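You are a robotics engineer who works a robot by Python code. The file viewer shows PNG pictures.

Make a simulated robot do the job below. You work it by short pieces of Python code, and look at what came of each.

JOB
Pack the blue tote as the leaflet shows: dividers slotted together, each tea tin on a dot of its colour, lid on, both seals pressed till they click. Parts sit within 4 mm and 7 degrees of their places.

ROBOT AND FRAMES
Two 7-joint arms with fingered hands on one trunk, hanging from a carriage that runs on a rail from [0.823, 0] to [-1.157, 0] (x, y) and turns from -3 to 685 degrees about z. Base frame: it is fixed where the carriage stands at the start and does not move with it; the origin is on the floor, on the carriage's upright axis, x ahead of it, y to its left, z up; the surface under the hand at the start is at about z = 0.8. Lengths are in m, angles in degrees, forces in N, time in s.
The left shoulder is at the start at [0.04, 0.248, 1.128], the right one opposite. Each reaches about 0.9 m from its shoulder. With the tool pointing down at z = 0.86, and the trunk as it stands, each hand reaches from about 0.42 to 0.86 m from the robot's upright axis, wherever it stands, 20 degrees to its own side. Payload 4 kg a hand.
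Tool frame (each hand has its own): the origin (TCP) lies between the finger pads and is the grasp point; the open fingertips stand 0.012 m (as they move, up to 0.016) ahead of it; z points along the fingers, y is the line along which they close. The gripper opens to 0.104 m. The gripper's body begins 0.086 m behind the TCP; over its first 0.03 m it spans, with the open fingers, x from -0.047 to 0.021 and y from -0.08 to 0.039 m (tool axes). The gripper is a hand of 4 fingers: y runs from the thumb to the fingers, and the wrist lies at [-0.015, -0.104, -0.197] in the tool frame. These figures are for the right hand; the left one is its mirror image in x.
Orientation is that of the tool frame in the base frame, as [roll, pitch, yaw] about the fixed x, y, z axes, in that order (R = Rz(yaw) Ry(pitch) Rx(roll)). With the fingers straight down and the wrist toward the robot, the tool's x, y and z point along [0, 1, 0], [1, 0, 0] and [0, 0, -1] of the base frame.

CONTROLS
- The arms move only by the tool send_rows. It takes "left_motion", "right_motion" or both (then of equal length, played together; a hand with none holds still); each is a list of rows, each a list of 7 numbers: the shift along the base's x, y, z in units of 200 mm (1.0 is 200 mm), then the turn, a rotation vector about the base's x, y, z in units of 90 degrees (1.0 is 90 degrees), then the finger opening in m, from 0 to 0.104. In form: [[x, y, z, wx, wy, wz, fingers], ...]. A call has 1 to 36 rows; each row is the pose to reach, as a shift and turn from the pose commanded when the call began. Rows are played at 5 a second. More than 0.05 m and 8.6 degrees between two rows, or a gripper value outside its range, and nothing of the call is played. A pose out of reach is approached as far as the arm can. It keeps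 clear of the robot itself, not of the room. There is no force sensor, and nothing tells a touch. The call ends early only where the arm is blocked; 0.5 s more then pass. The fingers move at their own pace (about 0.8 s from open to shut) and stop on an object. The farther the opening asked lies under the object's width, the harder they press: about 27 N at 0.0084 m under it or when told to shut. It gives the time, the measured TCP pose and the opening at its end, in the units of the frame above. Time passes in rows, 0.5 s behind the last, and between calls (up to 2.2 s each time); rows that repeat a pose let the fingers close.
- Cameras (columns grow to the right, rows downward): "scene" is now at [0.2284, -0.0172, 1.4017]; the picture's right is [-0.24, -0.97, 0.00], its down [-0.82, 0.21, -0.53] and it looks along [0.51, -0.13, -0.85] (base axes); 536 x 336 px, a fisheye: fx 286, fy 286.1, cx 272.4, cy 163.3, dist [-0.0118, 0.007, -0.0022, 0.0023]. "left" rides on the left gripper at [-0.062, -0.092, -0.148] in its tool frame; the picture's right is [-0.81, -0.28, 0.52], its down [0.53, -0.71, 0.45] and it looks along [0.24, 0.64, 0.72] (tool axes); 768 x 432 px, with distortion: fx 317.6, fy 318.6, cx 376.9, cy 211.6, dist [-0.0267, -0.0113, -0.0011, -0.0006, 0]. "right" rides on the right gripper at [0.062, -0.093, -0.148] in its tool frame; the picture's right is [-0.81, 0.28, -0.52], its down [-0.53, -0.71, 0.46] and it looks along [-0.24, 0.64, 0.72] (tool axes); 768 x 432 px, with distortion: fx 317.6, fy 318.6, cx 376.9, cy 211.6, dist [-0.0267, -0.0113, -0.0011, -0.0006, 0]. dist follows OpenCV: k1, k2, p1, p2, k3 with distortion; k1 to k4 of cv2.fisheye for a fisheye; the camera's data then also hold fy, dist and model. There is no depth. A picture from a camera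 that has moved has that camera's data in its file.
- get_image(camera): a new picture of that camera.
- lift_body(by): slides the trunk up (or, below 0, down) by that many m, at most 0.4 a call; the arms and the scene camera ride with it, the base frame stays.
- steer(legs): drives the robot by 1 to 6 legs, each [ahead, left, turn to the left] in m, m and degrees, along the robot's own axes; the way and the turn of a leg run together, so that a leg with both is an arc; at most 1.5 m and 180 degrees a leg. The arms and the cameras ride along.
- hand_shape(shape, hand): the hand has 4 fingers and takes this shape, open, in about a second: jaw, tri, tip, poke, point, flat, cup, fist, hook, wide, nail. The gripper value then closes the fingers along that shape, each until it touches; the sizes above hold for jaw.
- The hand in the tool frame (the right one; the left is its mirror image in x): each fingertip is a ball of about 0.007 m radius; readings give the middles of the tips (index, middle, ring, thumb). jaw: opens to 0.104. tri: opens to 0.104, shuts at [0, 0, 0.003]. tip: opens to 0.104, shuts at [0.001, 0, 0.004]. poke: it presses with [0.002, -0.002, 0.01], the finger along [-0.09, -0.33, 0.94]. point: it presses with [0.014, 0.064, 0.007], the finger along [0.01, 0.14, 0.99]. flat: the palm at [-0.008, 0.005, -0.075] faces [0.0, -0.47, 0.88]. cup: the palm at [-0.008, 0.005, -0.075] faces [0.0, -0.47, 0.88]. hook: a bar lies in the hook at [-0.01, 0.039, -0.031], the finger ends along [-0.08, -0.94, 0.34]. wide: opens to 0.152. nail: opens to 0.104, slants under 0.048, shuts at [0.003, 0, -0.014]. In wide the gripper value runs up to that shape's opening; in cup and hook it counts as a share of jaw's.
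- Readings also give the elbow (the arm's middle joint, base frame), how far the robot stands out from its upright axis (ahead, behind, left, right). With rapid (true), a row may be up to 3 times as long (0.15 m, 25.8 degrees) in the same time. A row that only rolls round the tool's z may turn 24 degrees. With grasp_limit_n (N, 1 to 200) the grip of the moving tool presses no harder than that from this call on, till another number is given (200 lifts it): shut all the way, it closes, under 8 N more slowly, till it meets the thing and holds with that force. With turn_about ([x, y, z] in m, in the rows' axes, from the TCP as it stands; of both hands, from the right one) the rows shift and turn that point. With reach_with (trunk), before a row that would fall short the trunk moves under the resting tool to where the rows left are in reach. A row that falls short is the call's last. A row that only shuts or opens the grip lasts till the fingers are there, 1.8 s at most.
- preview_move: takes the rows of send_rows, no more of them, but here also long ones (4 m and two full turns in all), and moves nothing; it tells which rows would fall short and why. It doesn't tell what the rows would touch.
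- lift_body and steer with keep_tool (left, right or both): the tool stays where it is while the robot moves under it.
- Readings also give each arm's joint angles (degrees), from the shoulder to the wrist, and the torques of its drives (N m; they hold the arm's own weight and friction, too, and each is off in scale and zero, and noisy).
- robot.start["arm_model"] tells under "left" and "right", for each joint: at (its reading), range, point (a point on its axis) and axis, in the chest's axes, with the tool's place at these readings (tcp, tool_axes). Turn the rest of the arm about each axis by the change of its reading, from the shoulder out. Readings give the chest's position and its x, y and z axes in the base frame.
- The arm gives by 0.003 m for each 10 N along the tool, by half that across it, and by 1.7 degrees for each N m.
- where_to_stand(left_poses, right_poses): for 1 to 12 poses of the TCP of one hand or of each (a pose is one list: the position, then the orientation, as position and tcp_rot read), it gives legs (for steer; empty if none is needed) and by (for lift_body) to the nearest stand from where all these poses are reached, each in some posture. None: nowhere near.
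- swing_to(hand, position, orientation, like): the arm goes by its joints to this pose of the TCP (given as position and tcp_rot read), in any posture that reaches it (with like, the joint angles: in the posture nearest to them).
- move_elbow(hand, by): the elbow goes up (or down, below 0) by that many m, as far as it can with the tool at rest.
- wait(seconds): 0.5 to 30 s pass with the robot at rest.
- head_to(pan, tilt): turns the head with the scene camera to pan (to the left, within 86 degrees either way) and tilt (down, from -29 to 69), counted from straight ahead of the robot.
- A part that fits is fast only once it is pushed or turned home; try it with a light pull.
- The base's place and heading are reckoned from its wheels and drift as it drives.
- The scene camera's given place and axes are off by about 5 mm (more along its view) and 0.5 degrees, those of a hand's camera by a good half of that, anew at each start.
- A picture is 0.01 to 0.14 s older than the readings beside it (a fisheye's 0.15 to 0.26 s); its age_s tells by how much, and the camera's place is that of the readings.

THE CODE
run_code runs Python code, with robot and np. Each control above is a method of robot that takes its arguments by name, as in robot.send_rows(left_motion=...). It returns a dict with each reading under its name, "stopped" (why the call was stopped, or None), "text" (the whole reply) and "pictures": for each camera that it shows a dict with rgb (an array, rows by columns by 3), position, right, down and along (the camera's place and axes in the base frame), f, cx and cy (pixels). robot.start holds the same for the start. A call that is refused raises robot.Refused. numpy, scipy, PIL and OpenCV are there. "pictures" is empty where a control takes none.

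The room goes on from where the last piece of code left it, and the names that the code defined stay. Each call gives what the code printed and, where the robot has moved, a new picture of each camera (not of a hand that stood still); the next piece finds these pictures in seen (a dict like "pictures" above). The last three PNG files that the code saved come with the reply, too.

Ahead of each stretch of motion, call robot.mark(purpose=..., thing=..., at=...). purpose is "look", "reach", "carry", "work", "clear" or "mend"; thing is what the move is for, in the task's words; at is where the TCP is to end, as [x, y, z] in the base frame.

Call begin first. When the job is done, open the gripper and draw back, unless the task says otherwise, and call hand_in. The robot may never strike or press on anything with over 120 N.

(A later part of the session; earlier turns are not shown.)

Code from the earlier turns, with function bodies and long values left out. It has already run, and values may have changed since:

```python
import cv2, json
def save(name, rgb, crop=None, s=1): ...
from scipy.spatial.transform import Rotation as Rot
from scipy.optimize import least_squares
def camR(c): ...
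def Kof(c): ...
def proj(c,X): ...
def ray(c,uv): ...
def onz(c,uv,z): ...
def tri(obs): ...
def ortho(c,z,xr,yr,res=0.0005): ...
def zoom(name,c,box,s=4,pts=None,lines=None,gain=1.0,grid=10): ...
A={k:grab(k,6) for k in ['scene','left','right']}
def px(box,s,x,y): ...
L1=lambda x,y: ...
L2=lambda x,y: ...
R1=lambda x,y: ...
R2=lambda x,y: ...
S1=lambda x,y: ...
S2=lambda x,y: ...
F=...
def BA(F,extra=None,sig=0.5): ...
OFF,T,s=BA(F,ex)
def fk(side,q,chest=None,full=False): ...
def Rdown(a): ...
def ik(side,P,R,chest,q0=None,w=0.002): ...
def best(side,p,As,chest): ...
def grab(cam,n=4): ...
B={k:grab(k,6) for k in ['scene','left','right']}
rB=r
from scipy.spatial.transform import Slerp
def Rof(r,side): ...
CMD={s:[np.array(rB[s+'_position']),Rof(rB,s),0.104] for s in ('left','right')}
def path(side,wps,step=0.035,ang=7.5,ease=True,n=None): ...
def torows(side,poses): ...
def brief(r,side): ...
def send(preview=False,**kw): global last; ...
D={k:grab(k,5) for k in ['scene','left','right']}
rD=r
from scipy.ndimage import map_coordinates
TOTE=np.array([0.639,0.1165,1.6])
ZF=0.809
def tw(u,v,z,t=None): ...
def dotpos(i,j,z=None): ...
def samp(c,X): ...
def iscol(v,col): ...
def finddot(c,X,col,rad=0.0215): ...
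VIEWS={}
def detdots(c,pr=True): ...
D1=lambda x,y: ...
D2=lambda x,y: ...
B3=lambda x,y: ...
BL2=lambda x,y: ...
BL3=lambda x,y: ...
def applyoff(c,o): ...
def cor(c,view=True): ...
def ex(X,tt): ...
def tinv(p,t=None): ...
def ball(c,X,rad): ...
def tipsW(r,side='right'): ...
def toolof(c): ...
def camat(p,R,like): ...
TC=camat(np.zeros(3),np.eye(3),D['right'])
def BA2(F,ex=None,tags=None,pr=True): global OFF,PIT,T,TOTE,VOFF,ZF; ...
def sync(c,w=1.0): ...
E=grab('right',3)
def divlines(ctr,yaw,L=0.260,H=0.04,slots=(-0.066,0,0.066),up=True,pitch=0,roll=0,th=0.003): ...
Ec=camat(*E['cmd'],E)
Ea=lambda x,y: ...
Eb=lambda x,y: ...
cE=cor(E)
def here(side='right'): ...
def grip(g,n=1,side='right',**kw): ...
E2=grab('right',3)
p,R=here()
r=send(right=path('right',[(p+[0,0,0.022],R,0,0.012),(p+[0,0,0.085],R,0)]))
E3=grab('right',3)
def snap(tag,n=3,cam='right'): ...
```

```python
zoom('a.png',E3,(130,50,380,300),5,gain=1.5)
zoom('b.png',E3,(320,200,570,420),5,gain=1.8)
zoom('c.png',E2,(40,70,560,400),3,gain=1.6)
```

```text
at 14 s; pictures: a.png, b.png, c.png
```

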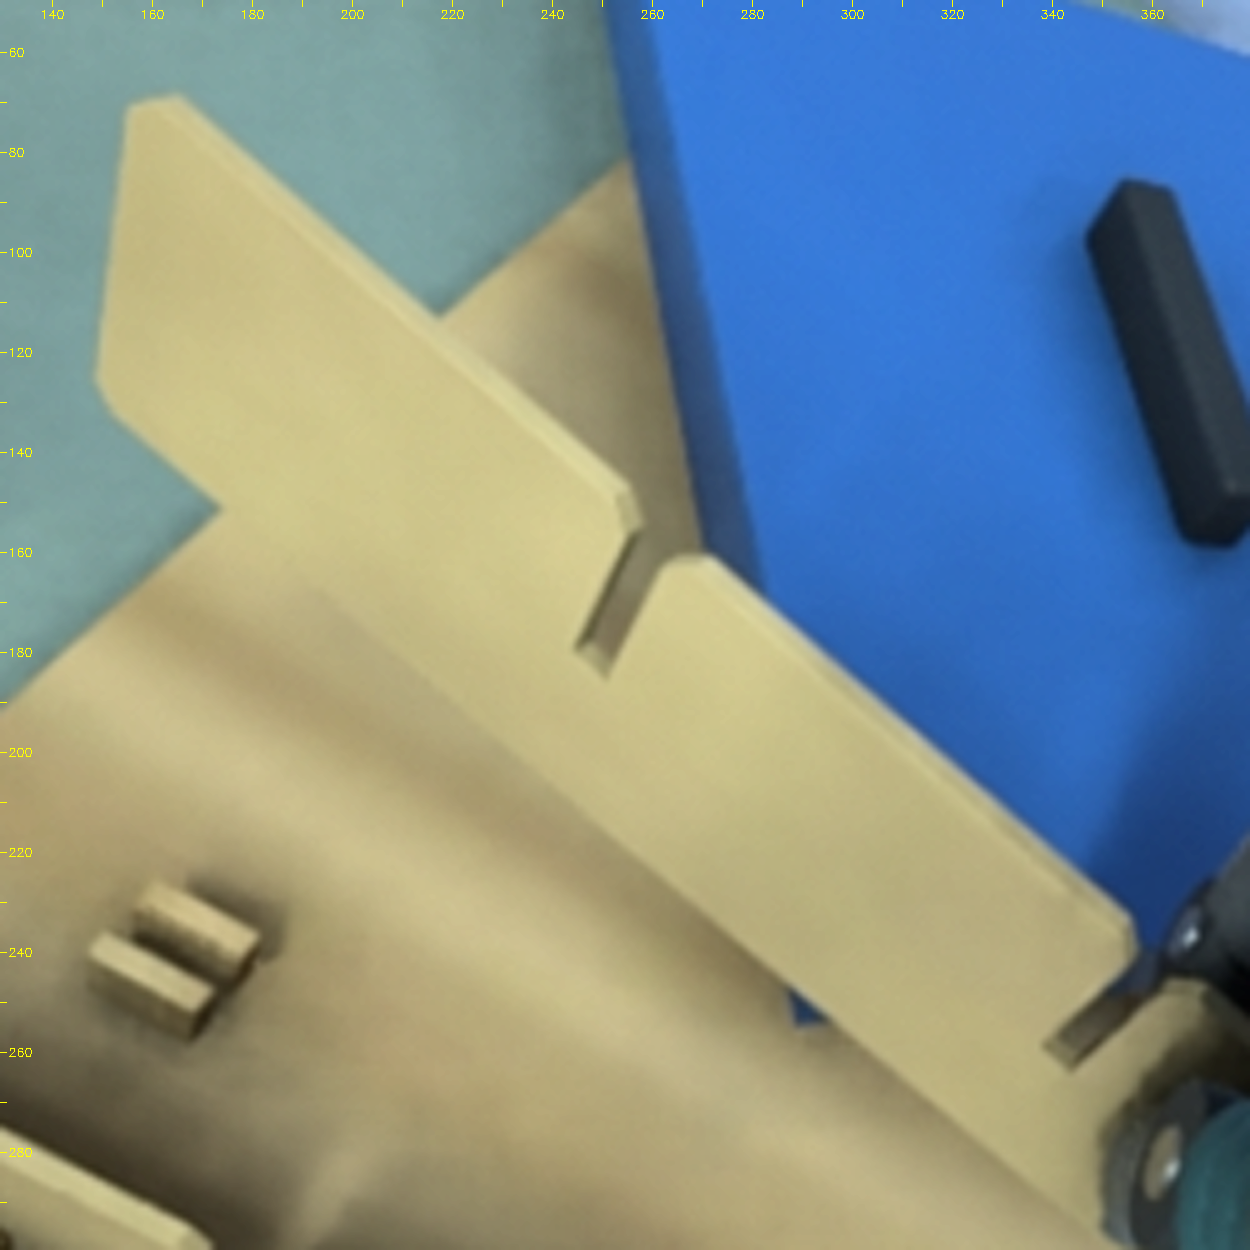

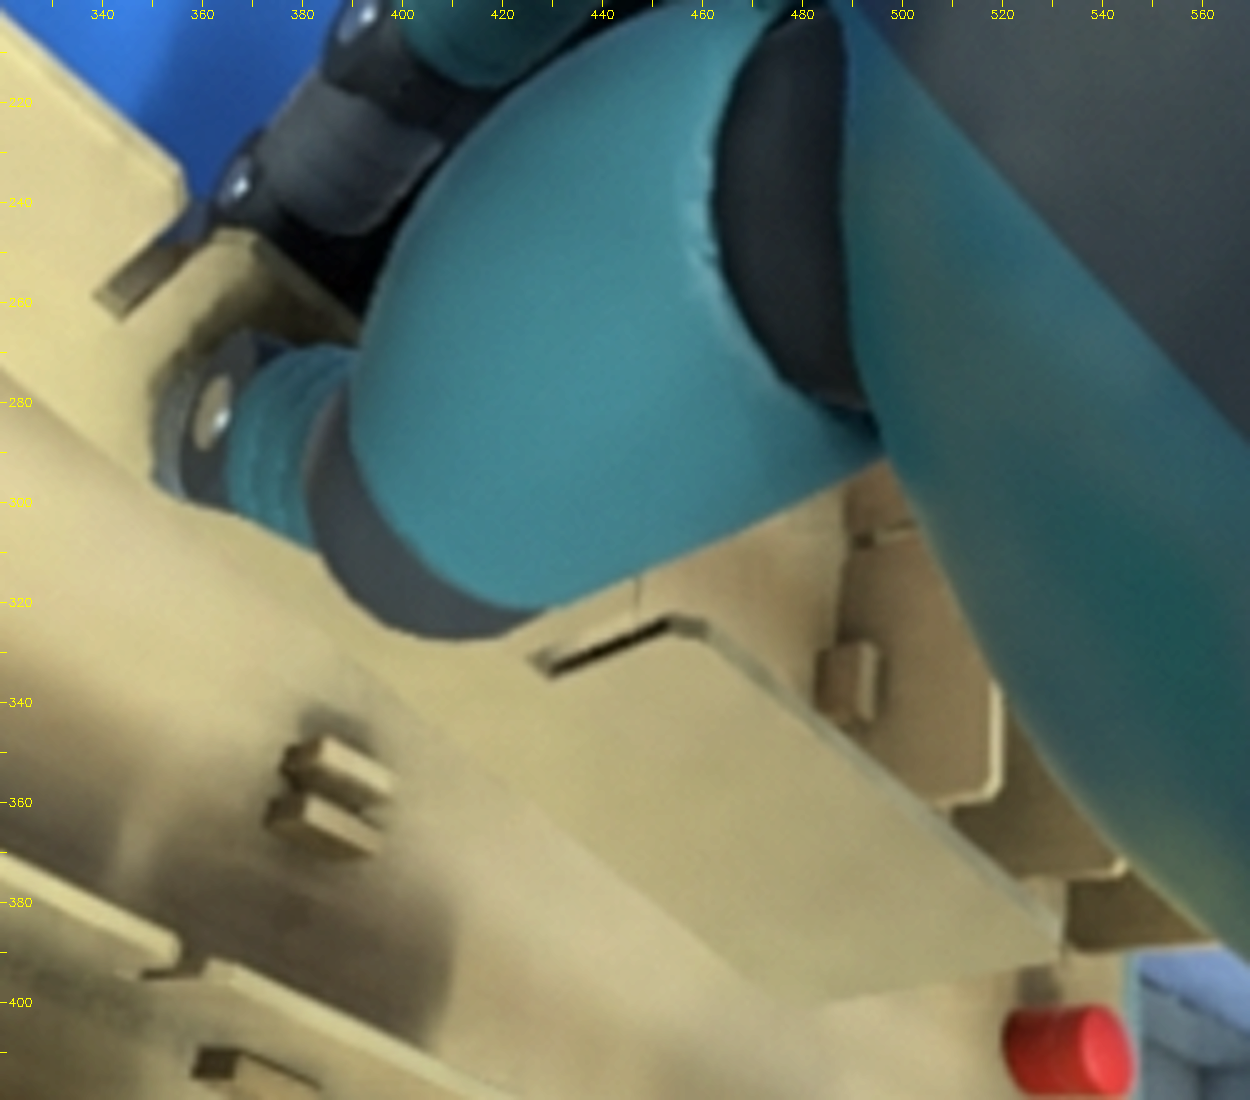

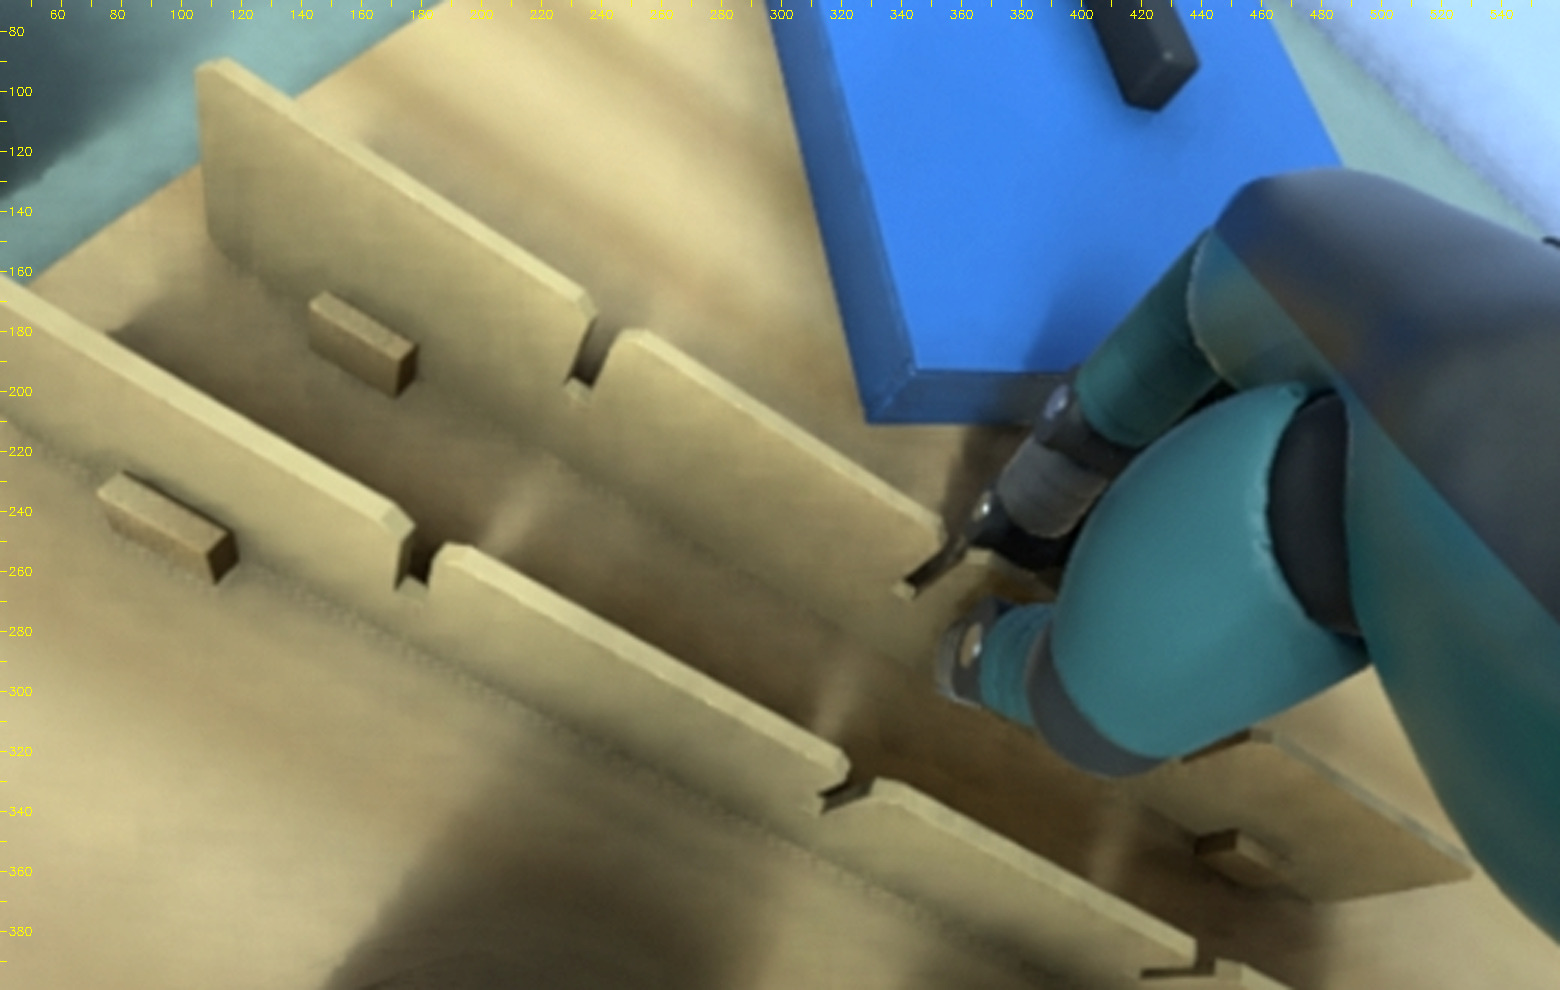

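```python
def gray(c):
    if 'g' not in c or c['g'][0] is not c['rgb']: c['g']=(c['rgb'],cv2.GaussianBlur(c['rgb'].astype(np.float32),(0,0),0.6))
    return c['g'][1]
def edgepts(c,img,X,Dv,w,thr):
    uv=proj(c,X); t=proj(c,X+Dv*1e-4)-uv; t/=np.linalg.norm(t,axis=1)[:,None]; n=np.c_[-t[:,1],t[:,0]]
    ss=np.arange(-w-1,w+1.01,0.25); H,W=img.shape[:2]
    prof=0
    for a in (-1,0,1):
        Q=uv[:,None]+ss[None,:,None]*n[:,None]+a*t[:,None]
        prof=prof+np.stack([map_coordinates(img[...,k],[Q[...,1],Q[...,0]],order=1,mode='nearest') for k in range(3)],-1)/3
    g=np.linalg.norm(prof[:,4:]-prof[:,:-4],axis=2); s2=ss[2:-2]
    k=np.argmax(g[:,1:-1]*np.exp(-(s2[1:-1]/(1.5*w))**2),1)+1; i=np.arange(len(k))
    a,b,cc=g[i,k-1],g[i,k],g[i,k+1]; dd=np.clip(0.5*(a-cc)/np.minimum(a-2*b+cc,-1e-6),-1,1)
    off=s2[k]+0.25*dd
    ok=(b>thr)&(np.abs(off)<w)&(uv[:,0]>3)&(uv[:,0]<W-4)&(uv[:,1]>3)&(uv[:,1]<H-4)
    return uv+off[:,None]*n,n,ok
def efit(views,model,p0,sig,ws=(4,2.5,1.5),thr=5,pr=True,extra=None):
    """views: list of (corrected cam, raw dict); model(p,k)->list of segments (A,B,n); sig: prior sd of each parameter"""
    p0=np.array(p0,float); sig=np.array(sig,float); p=p0.copy()
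    def pts(p,k):
        X=[];Dv=[]
        for A_,B_,n in model(p,k):
            t=(np.arange(n)+.5)/n; X.append(A_+t[:,None]*(B_-A_)); Dv.append(np.tile((B_-A_)/np.linalg.norm(B_-A_),(n,1)))
        return np.vstack(X),np.vstack(Dv)
    for w in ws:
        M=[]
        for k,(c,raw) in enumerate(views):
            X,Dv=pts(p,k); q,n,ok=edgepts(c,gray(raw),X,Dv,w,thr)
            if raw.get('mask') is not None:
                qi=np.clip(np.round(q).astype(int),0,np.array(raw['mask'].shape[::-1])-1); ok&=~raw['mask'][qi[:,1],qi[:,0]]
            M.append((q,n,ok))
        def res(z):
            pp=p0+z*sig
            r=[(((proj(c,pts(pp,k)[0])-M[k][0])*M[k][1]).sum(1))[M[k][2]]/0.5 for k,(c,raw) in enumerate(views)]
            if extra: r.append(np.asarray(extra(pp)))
            return np.concatenate(r+[z])
        s=least_squares(res,(p-p0)/sig,loss='soft_l1' if w>2 else 'cauchy'); p=p0+s.x*sig
    sd=np.sqrt(np.diag(np.linalg.pinv(s.jac.T@s.jac)))*sig
    if pr: print('fit n',[int(m[2].sum()) for m in M],'of',[len(m[2]) for m in M],'med res px',np.round(np.median(np.abs(s.fun[:-len(p)]))*.5,2),'\n p',np.round(p,4),'\n sd',np.round(sd,4))
    return p
# divider frame: X along length, Y = normal (toward the camera side), Z up; origin middle of the top edge
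def pose(p): return np.array(p[:3]),Rot.from_euler('xyz',p[3:6],degrees=True).as_matrix()
TCc=cor(TC)   # real right camera in the tool frame
FL=Rdown(0)   # tool frame laid out like the base frame with the hand straight down
HC=cor(camat(np.zeros(3),FL,E3))
a=lambda x,y:px((130,50),5,x,y); b=lambda x,y:px((320,200),5,x,y)
def mp(q):
    L,H,sd,sw,c=q; f=0.0015
    return np.array([[L/2,f,-c],[L/2,f,-H+c],[L/2-c,f,-H],[.066+sw/2,f,-sd],[.066-sw/2,f,-sd],[sw/2,f,-sd],[-sw/2,f,-sd],[-.066+sw/2,f,-sd],[-.066-sw/2,f,-sd],[-L/2,f,-c],[-L/2,f,-H+c]])
U=np.array([a(128,105),a(96,380),a(113,415),a(573,650),a(606,682),a(1042,1047),a(1072,1073),b(526,657),b(552,681),b(1058,962),b(815,1002)])
def res(z):
    t,R=pose(z); return np.r_[(proj(HC,mp(z[6:])@R.T+t)-U).ravel(),(z[10]-.003)/.001]
s=least_squares(res,[0,0.017,0.013,10,0,80,.26,.04,.02,.004,.003],x_scale=[.001]*3+[1]*3+[.001]*5); print(s.x,np.round(s.fun,1)); print(np.sqrt(np.diag(np.linalg.pinv(s.jac.T@s.jac)))*.5)
z0=s.x
```

```text
[ 0.0031  0.0181  0.0177  5.7431  0.9575 79.0286  0.2614  0.0434  0.0225  0.0046  0.003 ] [-0.3  0.4 -0.  -0.5  0.4 -0.2 -0.1  0.5  0.  -0.2 -0.1 -0.1  0.2 -0.1 -0.2  0.1  0.3 -0.   0.4 -0.5 -0.6  0.5  0. ]
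[0.0003 0.0002 0.0004 0.4412 0.1167 0.0819 0.0007 0.0005 0.0004 0.0002 0.0002]
at 14 s; pictures: none, as the robot has not moved
```

```python
def divsegs(t,R,cam,L=.262,H=.044,sd=.022,sw=.0045,c=.003,th=.003,slots=(-.066,0,.066),up=True,dens=0.004):
    """visible edges of a divider seen from point cam"""
    e=R.T@(cam-t); f=th/2*np.sign(e[1]); S=[]
    def add(A_,B_,n=None):
        A_=np.array(A_,float); B_=np.array(B_,float); S.append((R@A_+t,R@B_+t,n))
    xs=[-L/2]+list(slots)+[L/2]
    for i in range(len(xs)-1):
        a0=xs[i]+c+.002+(sw/2 if i>0 else 0); a1=xs[i+1]-c-.002-(sw/2 if i<len(xs)-2 else 0)
        add([a0,-f,0],[a1,-f,0],14); add([a0,f,0],[a1,f,0],7); add([a0,f,-H],[a1,f,-H],14)
    for sg in (-1,1): add([sg*L/2,f,-c-.002],[sg*L/2,f,-H+c+.002],12)
    for s_ in slots:
        z0_,z1=(-c-.002,-sd+.002) if up else (-H+c+.002,-H+sd-.002)
        for sg in (-1,1): add([s_+sg*sw/2,f,z0_],[s_+sg*sw/2,f,z1],6)
        zz=-sd if up else -H+sd
        add([s_-sw/4,f,zz],[s_+sw/4,f,zz],3)
    return S
def handmask(c):
    im=cv2.GaussianBlur(c['rgb'],(0,0),1).astype(float); m=np.zeros(im.shape[:2],np.uint8)
    cv2.fillPoly(m,[np.array([[768,165],[700,185],[600,150],[480,120],[440,135],[385,190],[358,238],[372,262],[346,275],[346,305],[380,322],[400,335],[430,330],[492,300],[530,375],[600,420],[600,432],[768,432]])],1)
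    return m>0
E3['mask']=handmask(E3); E2['mask']=E3['mask']
def m1(p,k): 
    t,R=pose(p); return divsegs(t,R,HC['position'],*p[6:10])
pH=efit([(HC,E3)],m1,z0[:10],[.005]*3+[5]*3+[.002,.003,.003,.001],ws=(2.5,1.5,1.5))
segl=lambda S:[[s[0],s[1]] for s in S]
zoom('a.png',HC,(130,50,570,420),3.5,lines=segl(m1(pH,0)),gain=1.5)
E2['tag']='E2'; vs_=[(cor(c),c) for c in (E,D['right'],B['right'],A['left'])]
def m2(p,k):
    t,R=pose(p); return divsegs(t,R,vs_[k][0]['position'],*p[6:10])
pN=efit(vs_,m2,[.6074,-.3166,.8503,0,0,90,.262,.044,.022,.0045],[.003]*3+[2,.1,1]+[.002,.003,.003,.001],ws=(2.5,1.5,1.5))
zoom('b.png',cor(E),(0,130,540,432),3,lines=segl(m2(pN,0)),gain=1.5)
```

```text
fit n [136] of [209] med res px 0.09 
 p [ 0.0033  0.0183  0.017   6.0107  0.9068 78.892   0.2619  0.0438  0.0221  0.0045] 
 sd [0.0001 0.0001 0.0002 0.4278 0.0674 0.0404 0.0004 0.0004 0.0002 0.0001]
fit n [124, 160, 151, 139] of [209, 209, 209, 209] med res px 0.25 
 p [ 0.6053 -0.317   0.8543 -3.705   0.0172 89.8007  0.2627  0.0473  0.0266  0.0044] 
 sd [0.0001 0.0001 0.0003 0.2587 0.0908 0.0302 0.0004 0.001  0.0007 0.0001]
at 14 s; pictures: a.png, b.png
```

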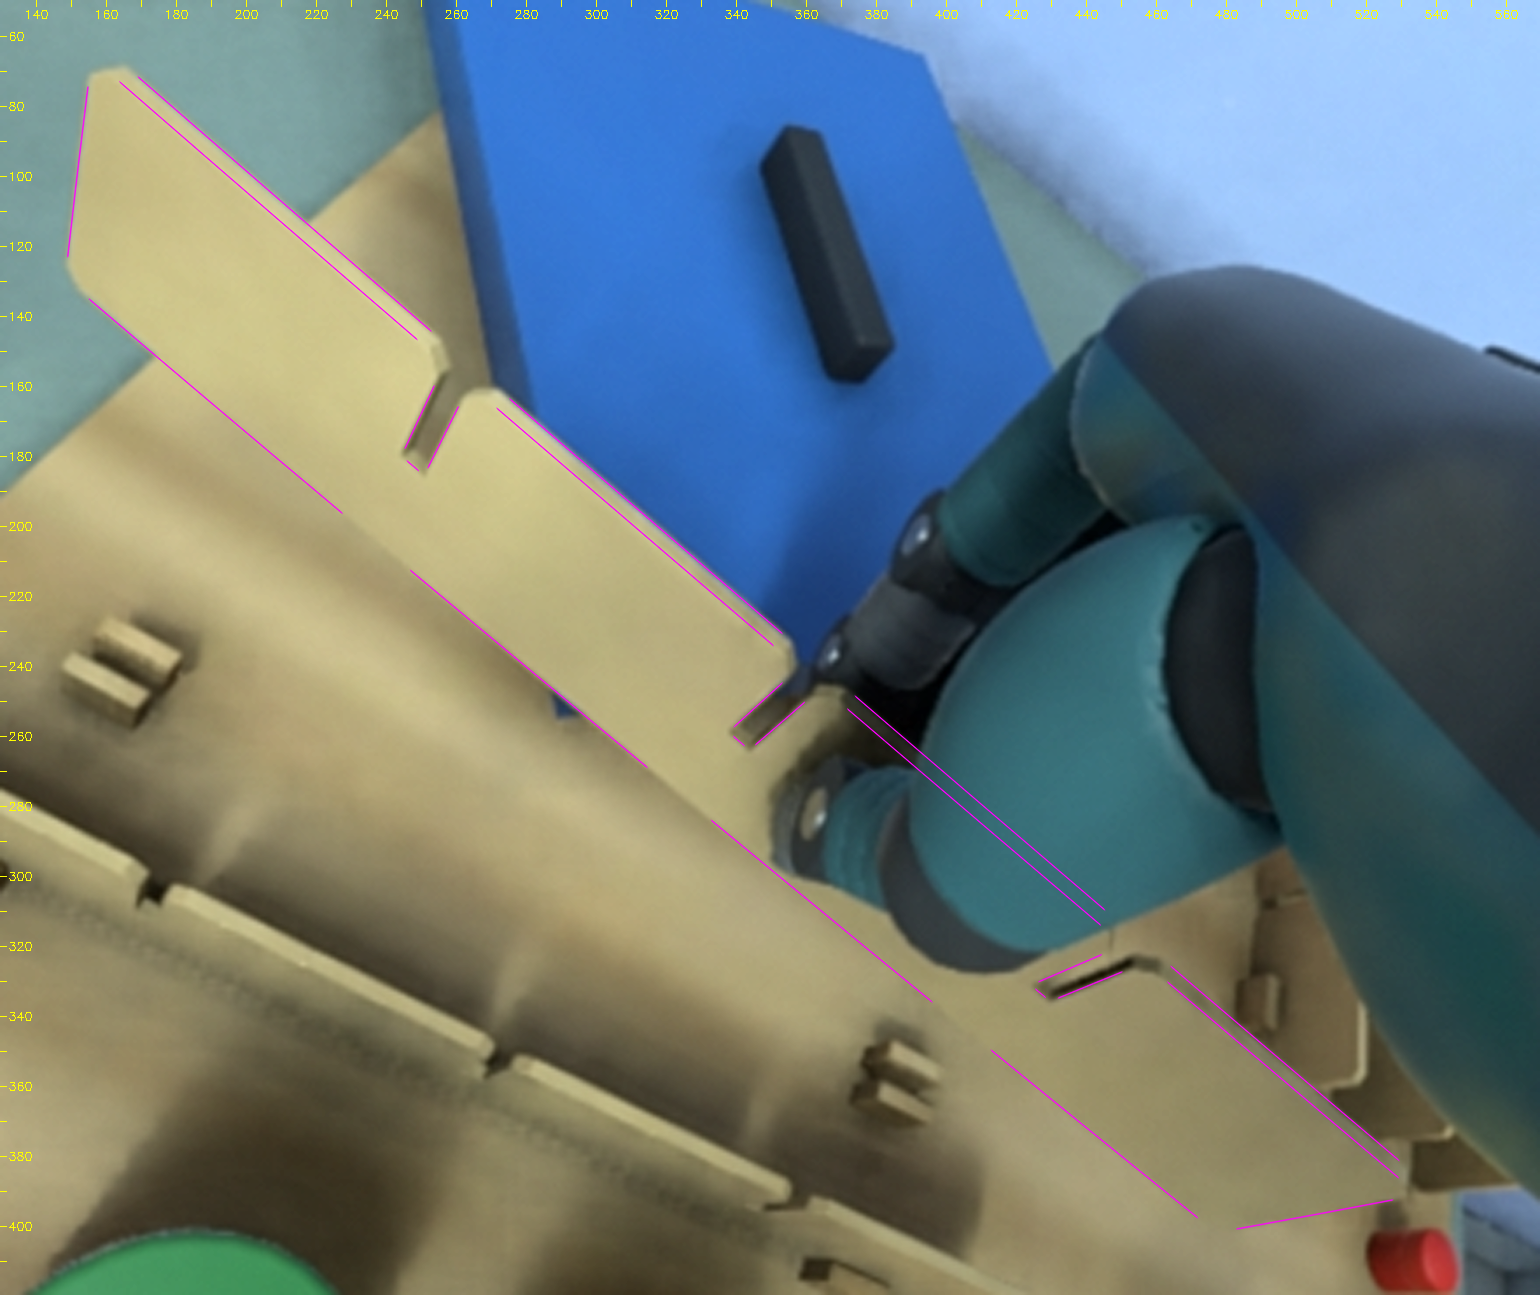

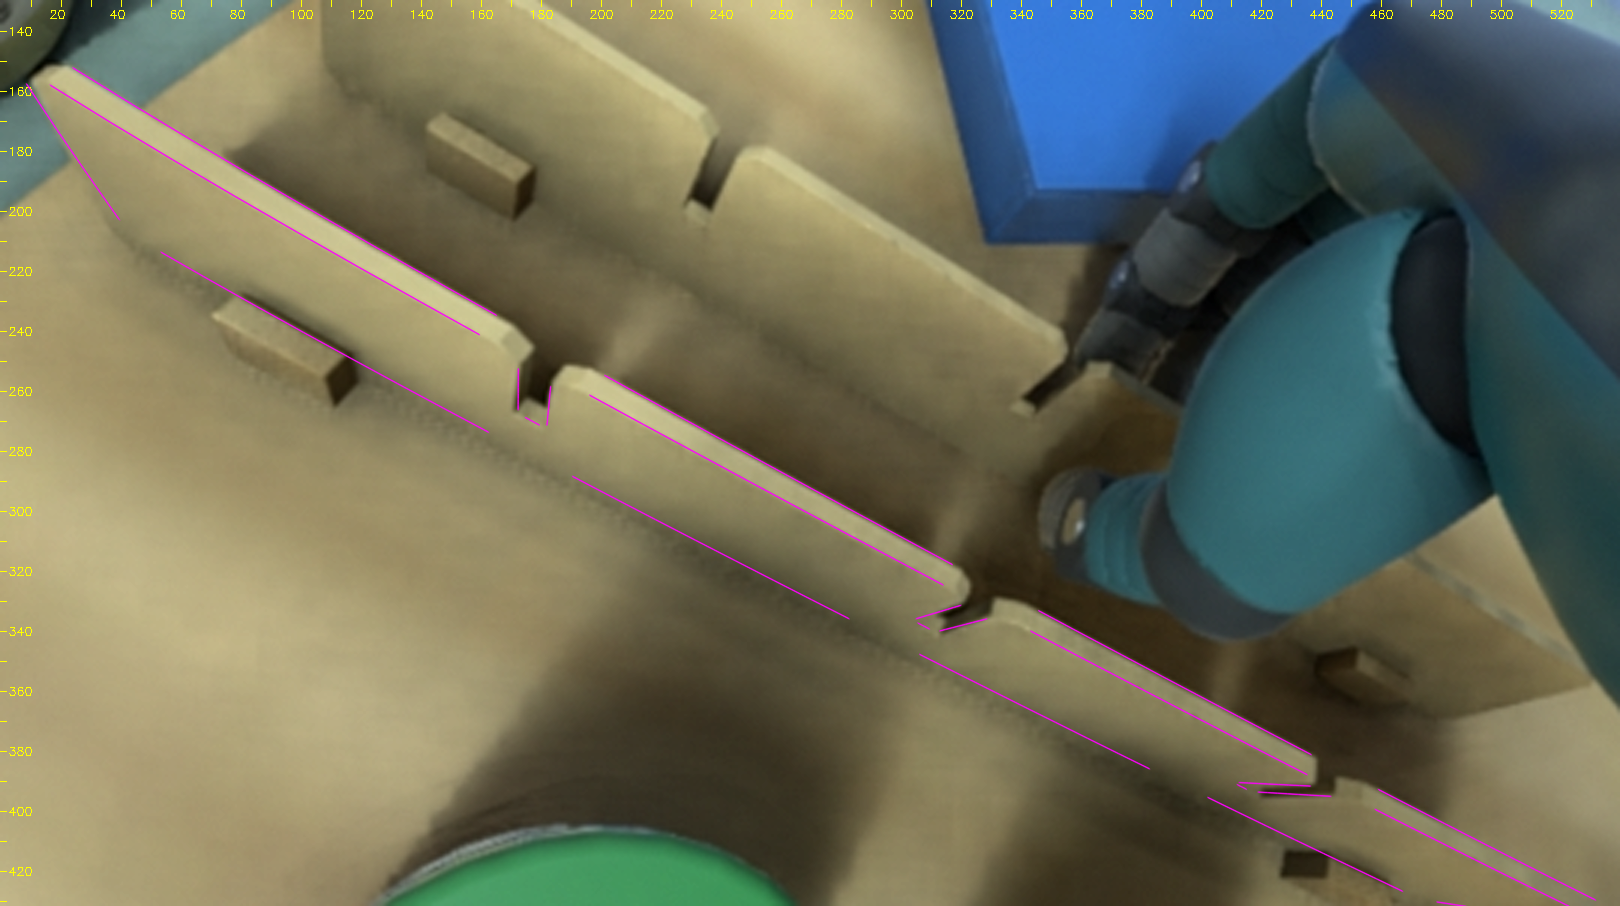

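```python
def handfor(pin,t,eul):
    """hand pose that puts the held part (pin: its pose in the FL frame) at t,eul"""
    ti,Ri=pose(pin); Rw=Rot.from_euler('xyz',eul,degrees=True).as_matrix(); M=Rw@Ri.T
    return np.asarray(t)-M@ti, M@FL
p,R=handfor(pH,tw(0.033,0,0.849+0.044+0.014),[0,0,90+TOTE[2]]); print(p)
robot.mark(purpose='carry',thing='long divider',at=list(p))
mid=Slerp([0,1],Rot.from_matrix([CMD['right'][1],R]))(0.8).as_matrix()
pr=path('right',[([0.665,0.03,0.925],mid,0,0.04),(p,R,0,0.025)])
r=send(right=pr); print(r['right_fingertips'])
G1=snap('G1',4); sync(G1,0); detdots(G1)
```

```text
[0.6779 0.1007 0.8899]
t=17.5 n=14 right p=[0.6792 0.1012 0.8887] dp(mm)=[ 1.3  0.5 -1.2] drot=[ 0.08 -0.01 -0.18] gap=0.0002 q=[54.4, 17.2, -59.6, 102.8, 19.4, -92.0, 58.3] elbow=[0.4768, -0.2614, 0.9546]
[[0.0058, 0.006, 0.0045], [-0.009, 0.0033, 0.0042], [-0.0266, 0.0006, 0.0003], [0.0008, -0.0057, 0.0011]]
cam-tool minus cmd mm [ 1.4  1.1 -1.6] deg [ 0.04  0.14 -0.13]
G1 10:[-1.  -0.1] r22.5 n60 11:[-1.3  0. ] r22.5 n60 12:[-1.5  0.1] r22.5 n60 20:[-1.  -0.1] r22.4 n35 21:[-1.2 -0.1] r22.5 n35
at 17 s; pictures: scene, right
```

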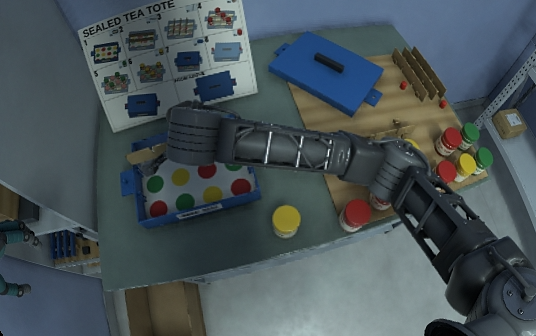

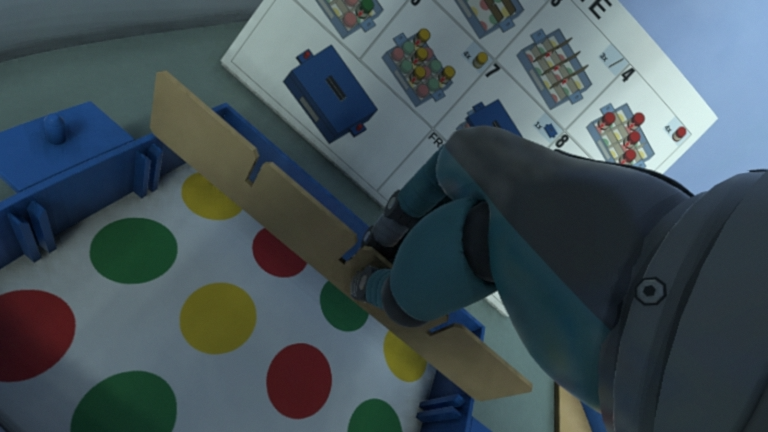

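```python
VIEWS['G1']=G1
robot.mark(purpose='carry',thing='long divider',at=list(CMD['right'][0]))
r=robot.lift_body(by=0.13,keep_tool='both'); print(r['stopped'],brief(r,'right'),'\n',brief(r,'left'),r['chest position'],r['robot x, y, heading'])
```

```text
None right p=[0.6808 0.1016 0.8884] dp(mm)=[ 2.9  0.9 -1.5] drot=[ 0.08 -0.01 -0.18] gap=0.0002 q=[45.8, 18.5, -66.7, 95.0, 10.7, -77.5, 63.4] elbow=[0.4459, -0.2714, 1.0463] 
 left p=[0.4311 0.3806 1.0475] dp(mm)=[ 1.1  0.6 -2.5] drot=[-0.08 -0.19 -0.2 ] gap=0.0605 q=[50.3, 107.5, -57.5, 140.2, 89.3, -40.7, 5.4] elbow=[0.0125, 0.5581, 1.3191] [0.1185, 0.0008, 1.2584] [0.1201, -0.0024, 9.7]
at 20 s; pictures: scene
```

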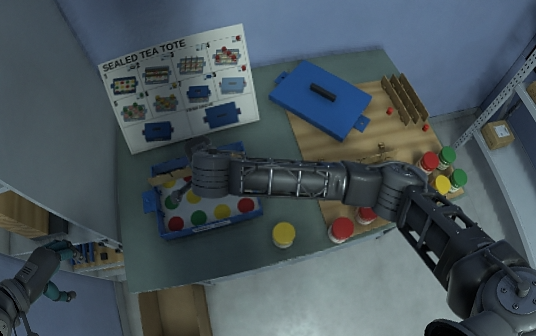

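```python
G2=snap('G2',5); sync(G2,0); detdots(G2); VIEWS['G2']=G2
G2l=snap('G2l',5,'left'); detdots(G2l); VIEWS['G2l']=G2l
BA2(F,ex)
def rect(u,v,z,t=None): return [tw(a*u,b*v,z,t) for a,b in ((1,1),(1,-1),(-1,-1),(-1,1),(1,1))]
def totelines():
    Ls=[rect(.102,.135,ZF+.045),rect(.099,.132,ZF+.045),rect(.099,.132,ZF)]
    for u in (-.033,.033):
        for sg in (-1,1): Ls.append([tw(u,sg*.124,ZF+.04),tw(u,sg*.124,ZF),tw(u,sg*.132,ZF)])
    return Ls
zoom('a.png',cor(G2),(0,60,260,290),6,lines=totelines(),gain=2.0)
zoom('b.png',cor(G2),(390,300,590,432),7,lines=totelines(),gain=2.2)
zoom('c.png',cor(G2l),(370,0,630,220),6,lines=totelines(),gain=1.2)
```

```text
cam-tool minus cmd mm [ 1.4  0.4 -1.6] deg [-0.03  0.1  -0.07]
G2 10:[-1.8 -0.6] r22.6 n58 11:[-1.9 -0.6] r22.5 n60 12:[-1.9 -0.6] r22.6 n60 20:[-1.6 -0.5] r22.4 n34 21:[-1.7 -0.6] r22.5 n35
G2l 10:[ 0.3 -0.2] r21.7 n43 11:[ 0.4 -0.2] r21.5 n60 12:[ 0.5 -0. ] r21.8 n60 13:[ 0.6 -0.4] r21.8 n57 20:[-0.4 -1.1] r20.4 n39 21:[ 0.4 -0.1] r21.3 n60 23:[ 0.5 -0.5] r20.7 n56
scene [ 4.   3.2 -3.3] [-0.63 -0.06  0.11] sd [1.4 1.6 1.4]
left [ 0.1 -2.5  3.9] [0.04 0.12 0.19] sd [1.  0.8 1.3]
right [ 1.  -1.3  6.4] [-0.23 -0.02 -0.21] sd [0.6 0.6 1.4]
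TOTE [0.6423 0.1174 1.6823] 0.8043782832750195 0.06602328697074752 sd [0.0009 0.0006 0.0012 0.0012 0.0001] cost 78.62259859236954
As [ 0.5  0.3 -0. ] [-0.   -0.02  0.01]; Al [-0.6 -0.4  0.8] [-0.08 -0.   -0.11]; Ar [0.3 0.6 0.2] [-0.03 -0.08 -0.  ]; Bs [ 0.1 -0.   0.1] [-0.    0.03 -0.02]; Bl [0.2 0.5 0.1] [-0.06  0.03  0.04]; Br [ 0.1 -0.1 -0.3] [-0.02  0.03  0.06]; Ds [-0.  -0.  -0.1] [-0.   -0.01 -0.01]; Dl [-0.2 -0.4 -0. ] [ 0.12 -0.02 -0.  ]; Dr [0.3 0.5 0.2] [-0.04  0.07 -0.04]; Cs [-0.7  0.2 -0.3] [-0.02 -0.02  0.08]; E1 [-0.8 -0.3 -0.2] [ 0.04 -0.06 -0.01]; G1 [ 0.2  0.  -0.2] [ 0.02 -0.02 -0.07]; G2 [-0.1 -0.4  0.5] [0.02 0.01 0.03]; G2l [ 0.1 -0.  -0.2] [-0.    0.    0.02];
at 20 s; pictures: a.png, b.png, c.png
```

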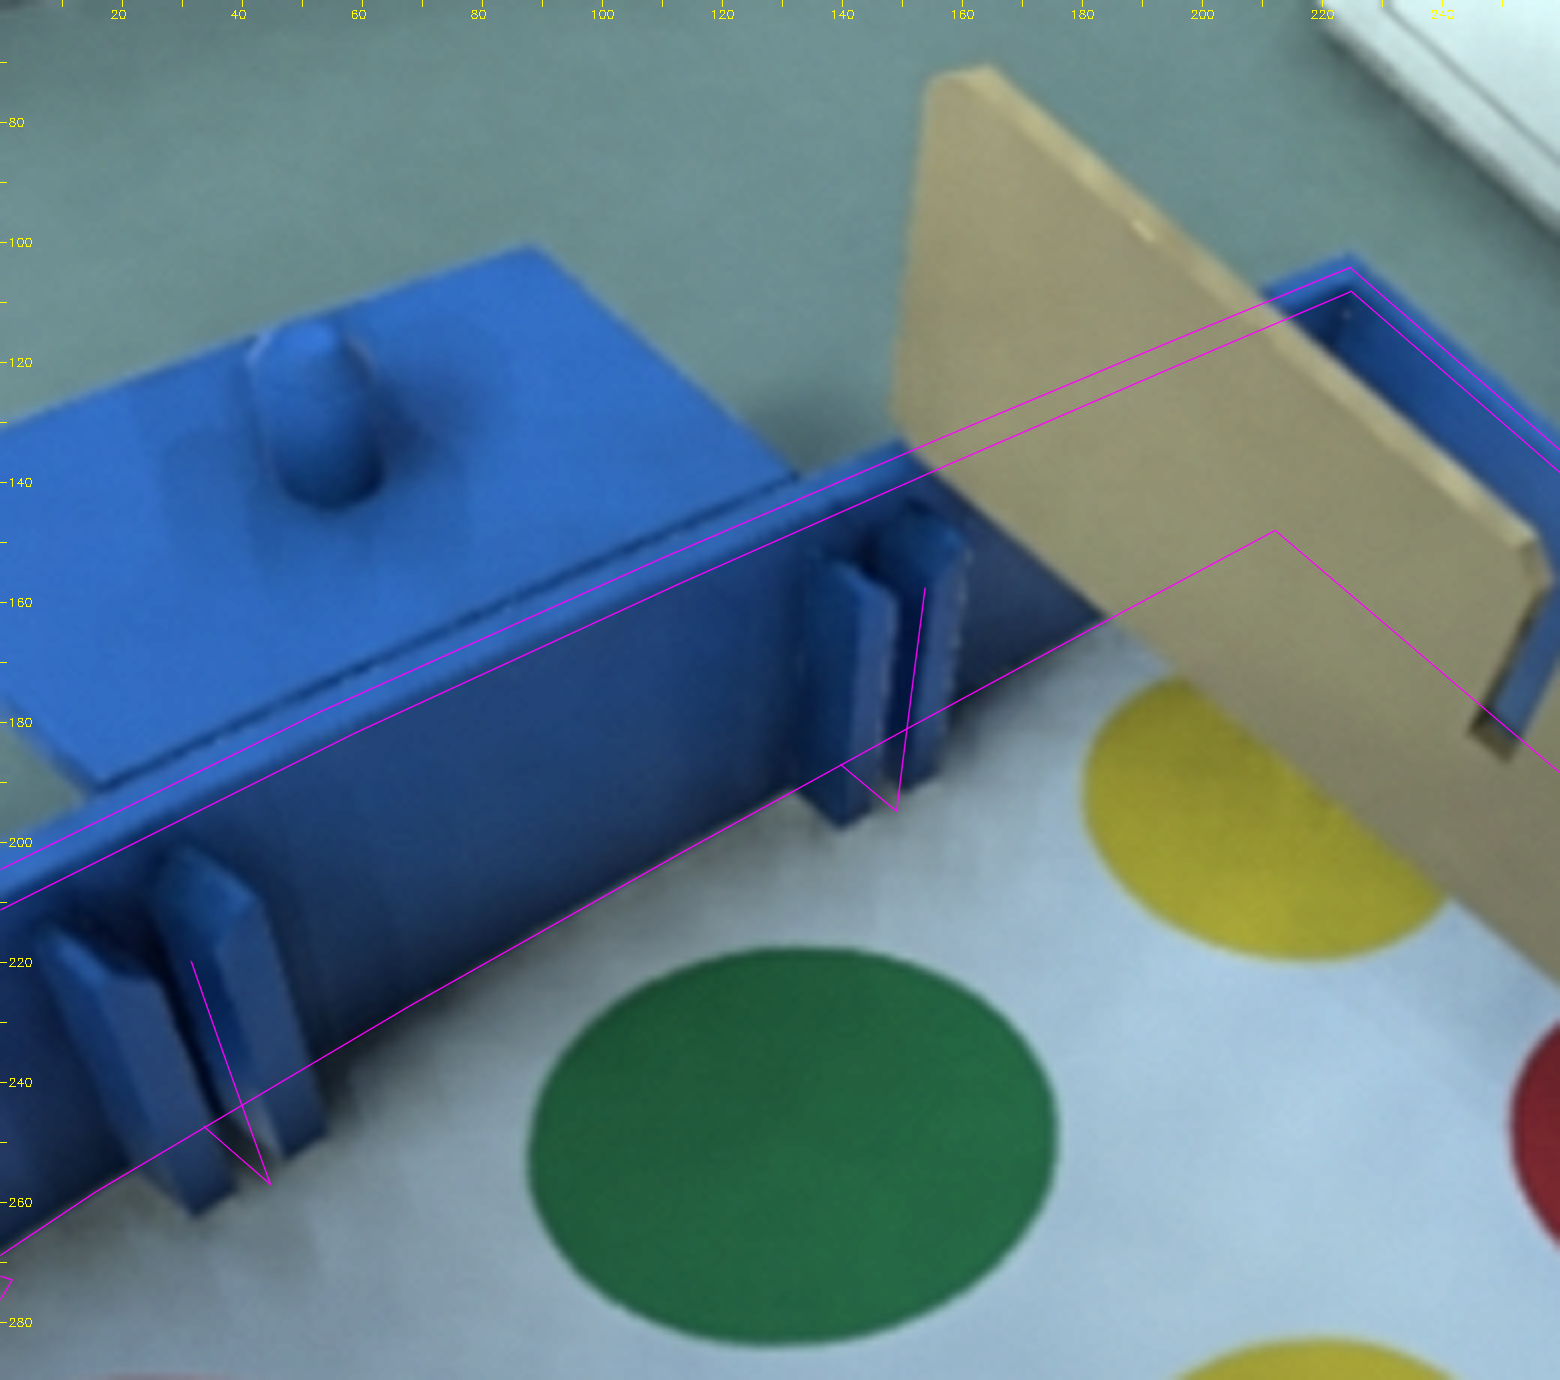

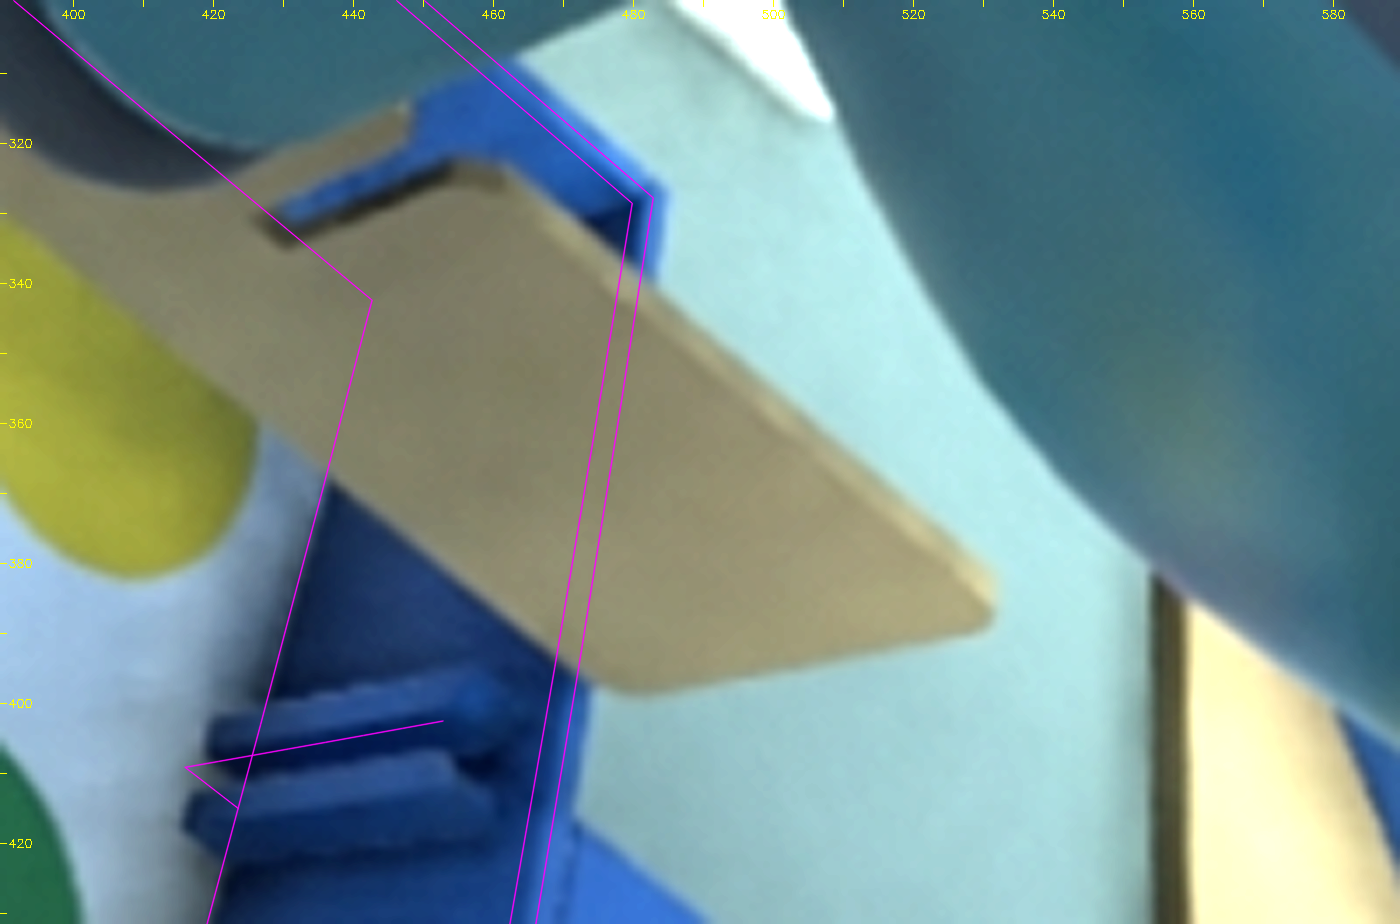

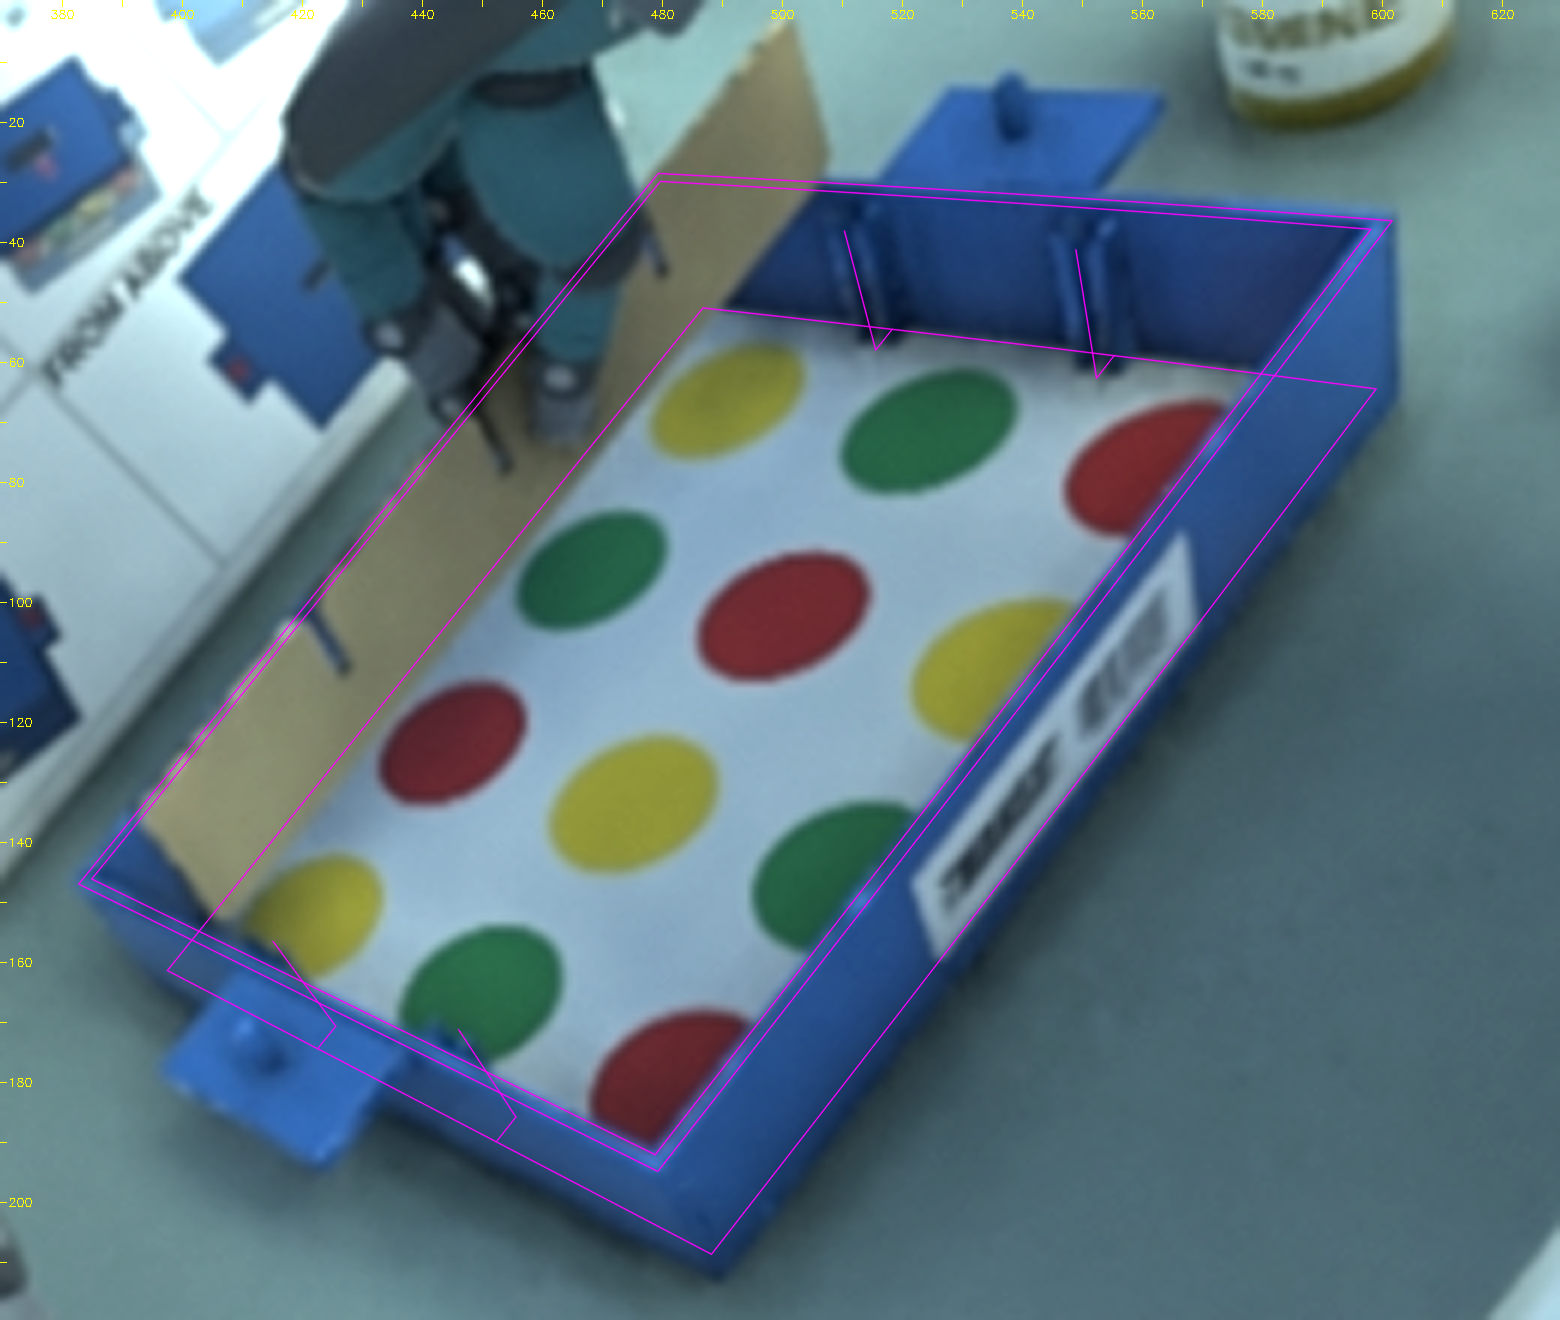

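```python
HM=E3['mask']
def inworld(pin,c):
    p,R=toolof(c); p2=cor(c); # use the view-corrected camera
    Rt=camR(p2)@camR(cor(TC)).T; pt=p2['position']-Rt@cor(TC)['position']
    M=Rt@FL.T; ti,Ri=pose(pin); return np.r_[M@ti+pt,Rot.from_matrix(M@Ri).as_euler('xyz',degrees=True)]
def fitdiv(views,p0,sig=(.003,.003,.003,3,2,2),ws=(4,2.5,1.5),**kw):
    vs=[(cor(c),c) for c in views]
    for c in views:
        if c['name']=='right': c['mask']=HM
    m=lambda p,k:divsegs(*pose(p),vs[k][0]['position'],**kw)
    return efit(vs,m,p0,sig,ws=ws),m
def report(p,L=.262,H=.044):
    t,R=pose(p)
    for nm,X in (('end+ bot',[L/2,0,-H]),('end- bot',[-L/2,0,-H]),('top mid',[0,0,0])): 
        q=tinv(R@X+t); print(nm,np.round([q[0]*1000,q[1]*1000,(q[2]-ZF)*1000],1),end=' | ')
    print('roll,pitch,yaw-tote',np.round(p[3:6]-[0,0,TOTE[2]],2))
p0=inworld(pH,G2); report(p0)
pW,m=fitdiv([G2],p0); report(pW)
pW2,m=fitdiv([G2,G2l],pW,ws=(2,1.5)); report(pW2)
zoom('c.png',cor(G2l),(370,0,550,180),7,lines=segl(m(pW,1)),gain=1.2)
```

```text
end+ bot [ 35.3 132.3  56.9] | end- bot [  34.8 -129.7   56.9] | top mid [ 35.1   1.3 100.9] | roll,pitch,yaw-tote [ 0.08 -0.01 89.88]
fit n [167] of [209] med res px 0.11 
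 p [ 0.6791  0.1188  0.9036  0.2238 -0.0053 92.2633] 
 sd [0.0001 0.0001 0.0001 0.1086 0.0582 0.0424]
end+ bot [ 35.3 131.3  55.3] | end- bot [  38.  -130.7   55.2] | top mid [36.8  0.3 99.3] | roll,pitch,yaw-tote [ 0.22 -0.01 90.58]
fit n [168, 187] of [209, 209] med res px 0.19 
 p [ 0.6792  0.1189  0.9036  0.2208 -0.0037 92.2498] 
 sd [0.0001 0.0001 0.0001 0.106  0.0538 0.0392]
end+ bot [ 35.4 131.4  55.2] | end- bot [  38.  -130.6   55.2] | top mid [36.9  0.4 99.2] | roll,pitch,yaw-tote [ 0.22 -0.   90.57]
at 20 s; pictures: c.png
```

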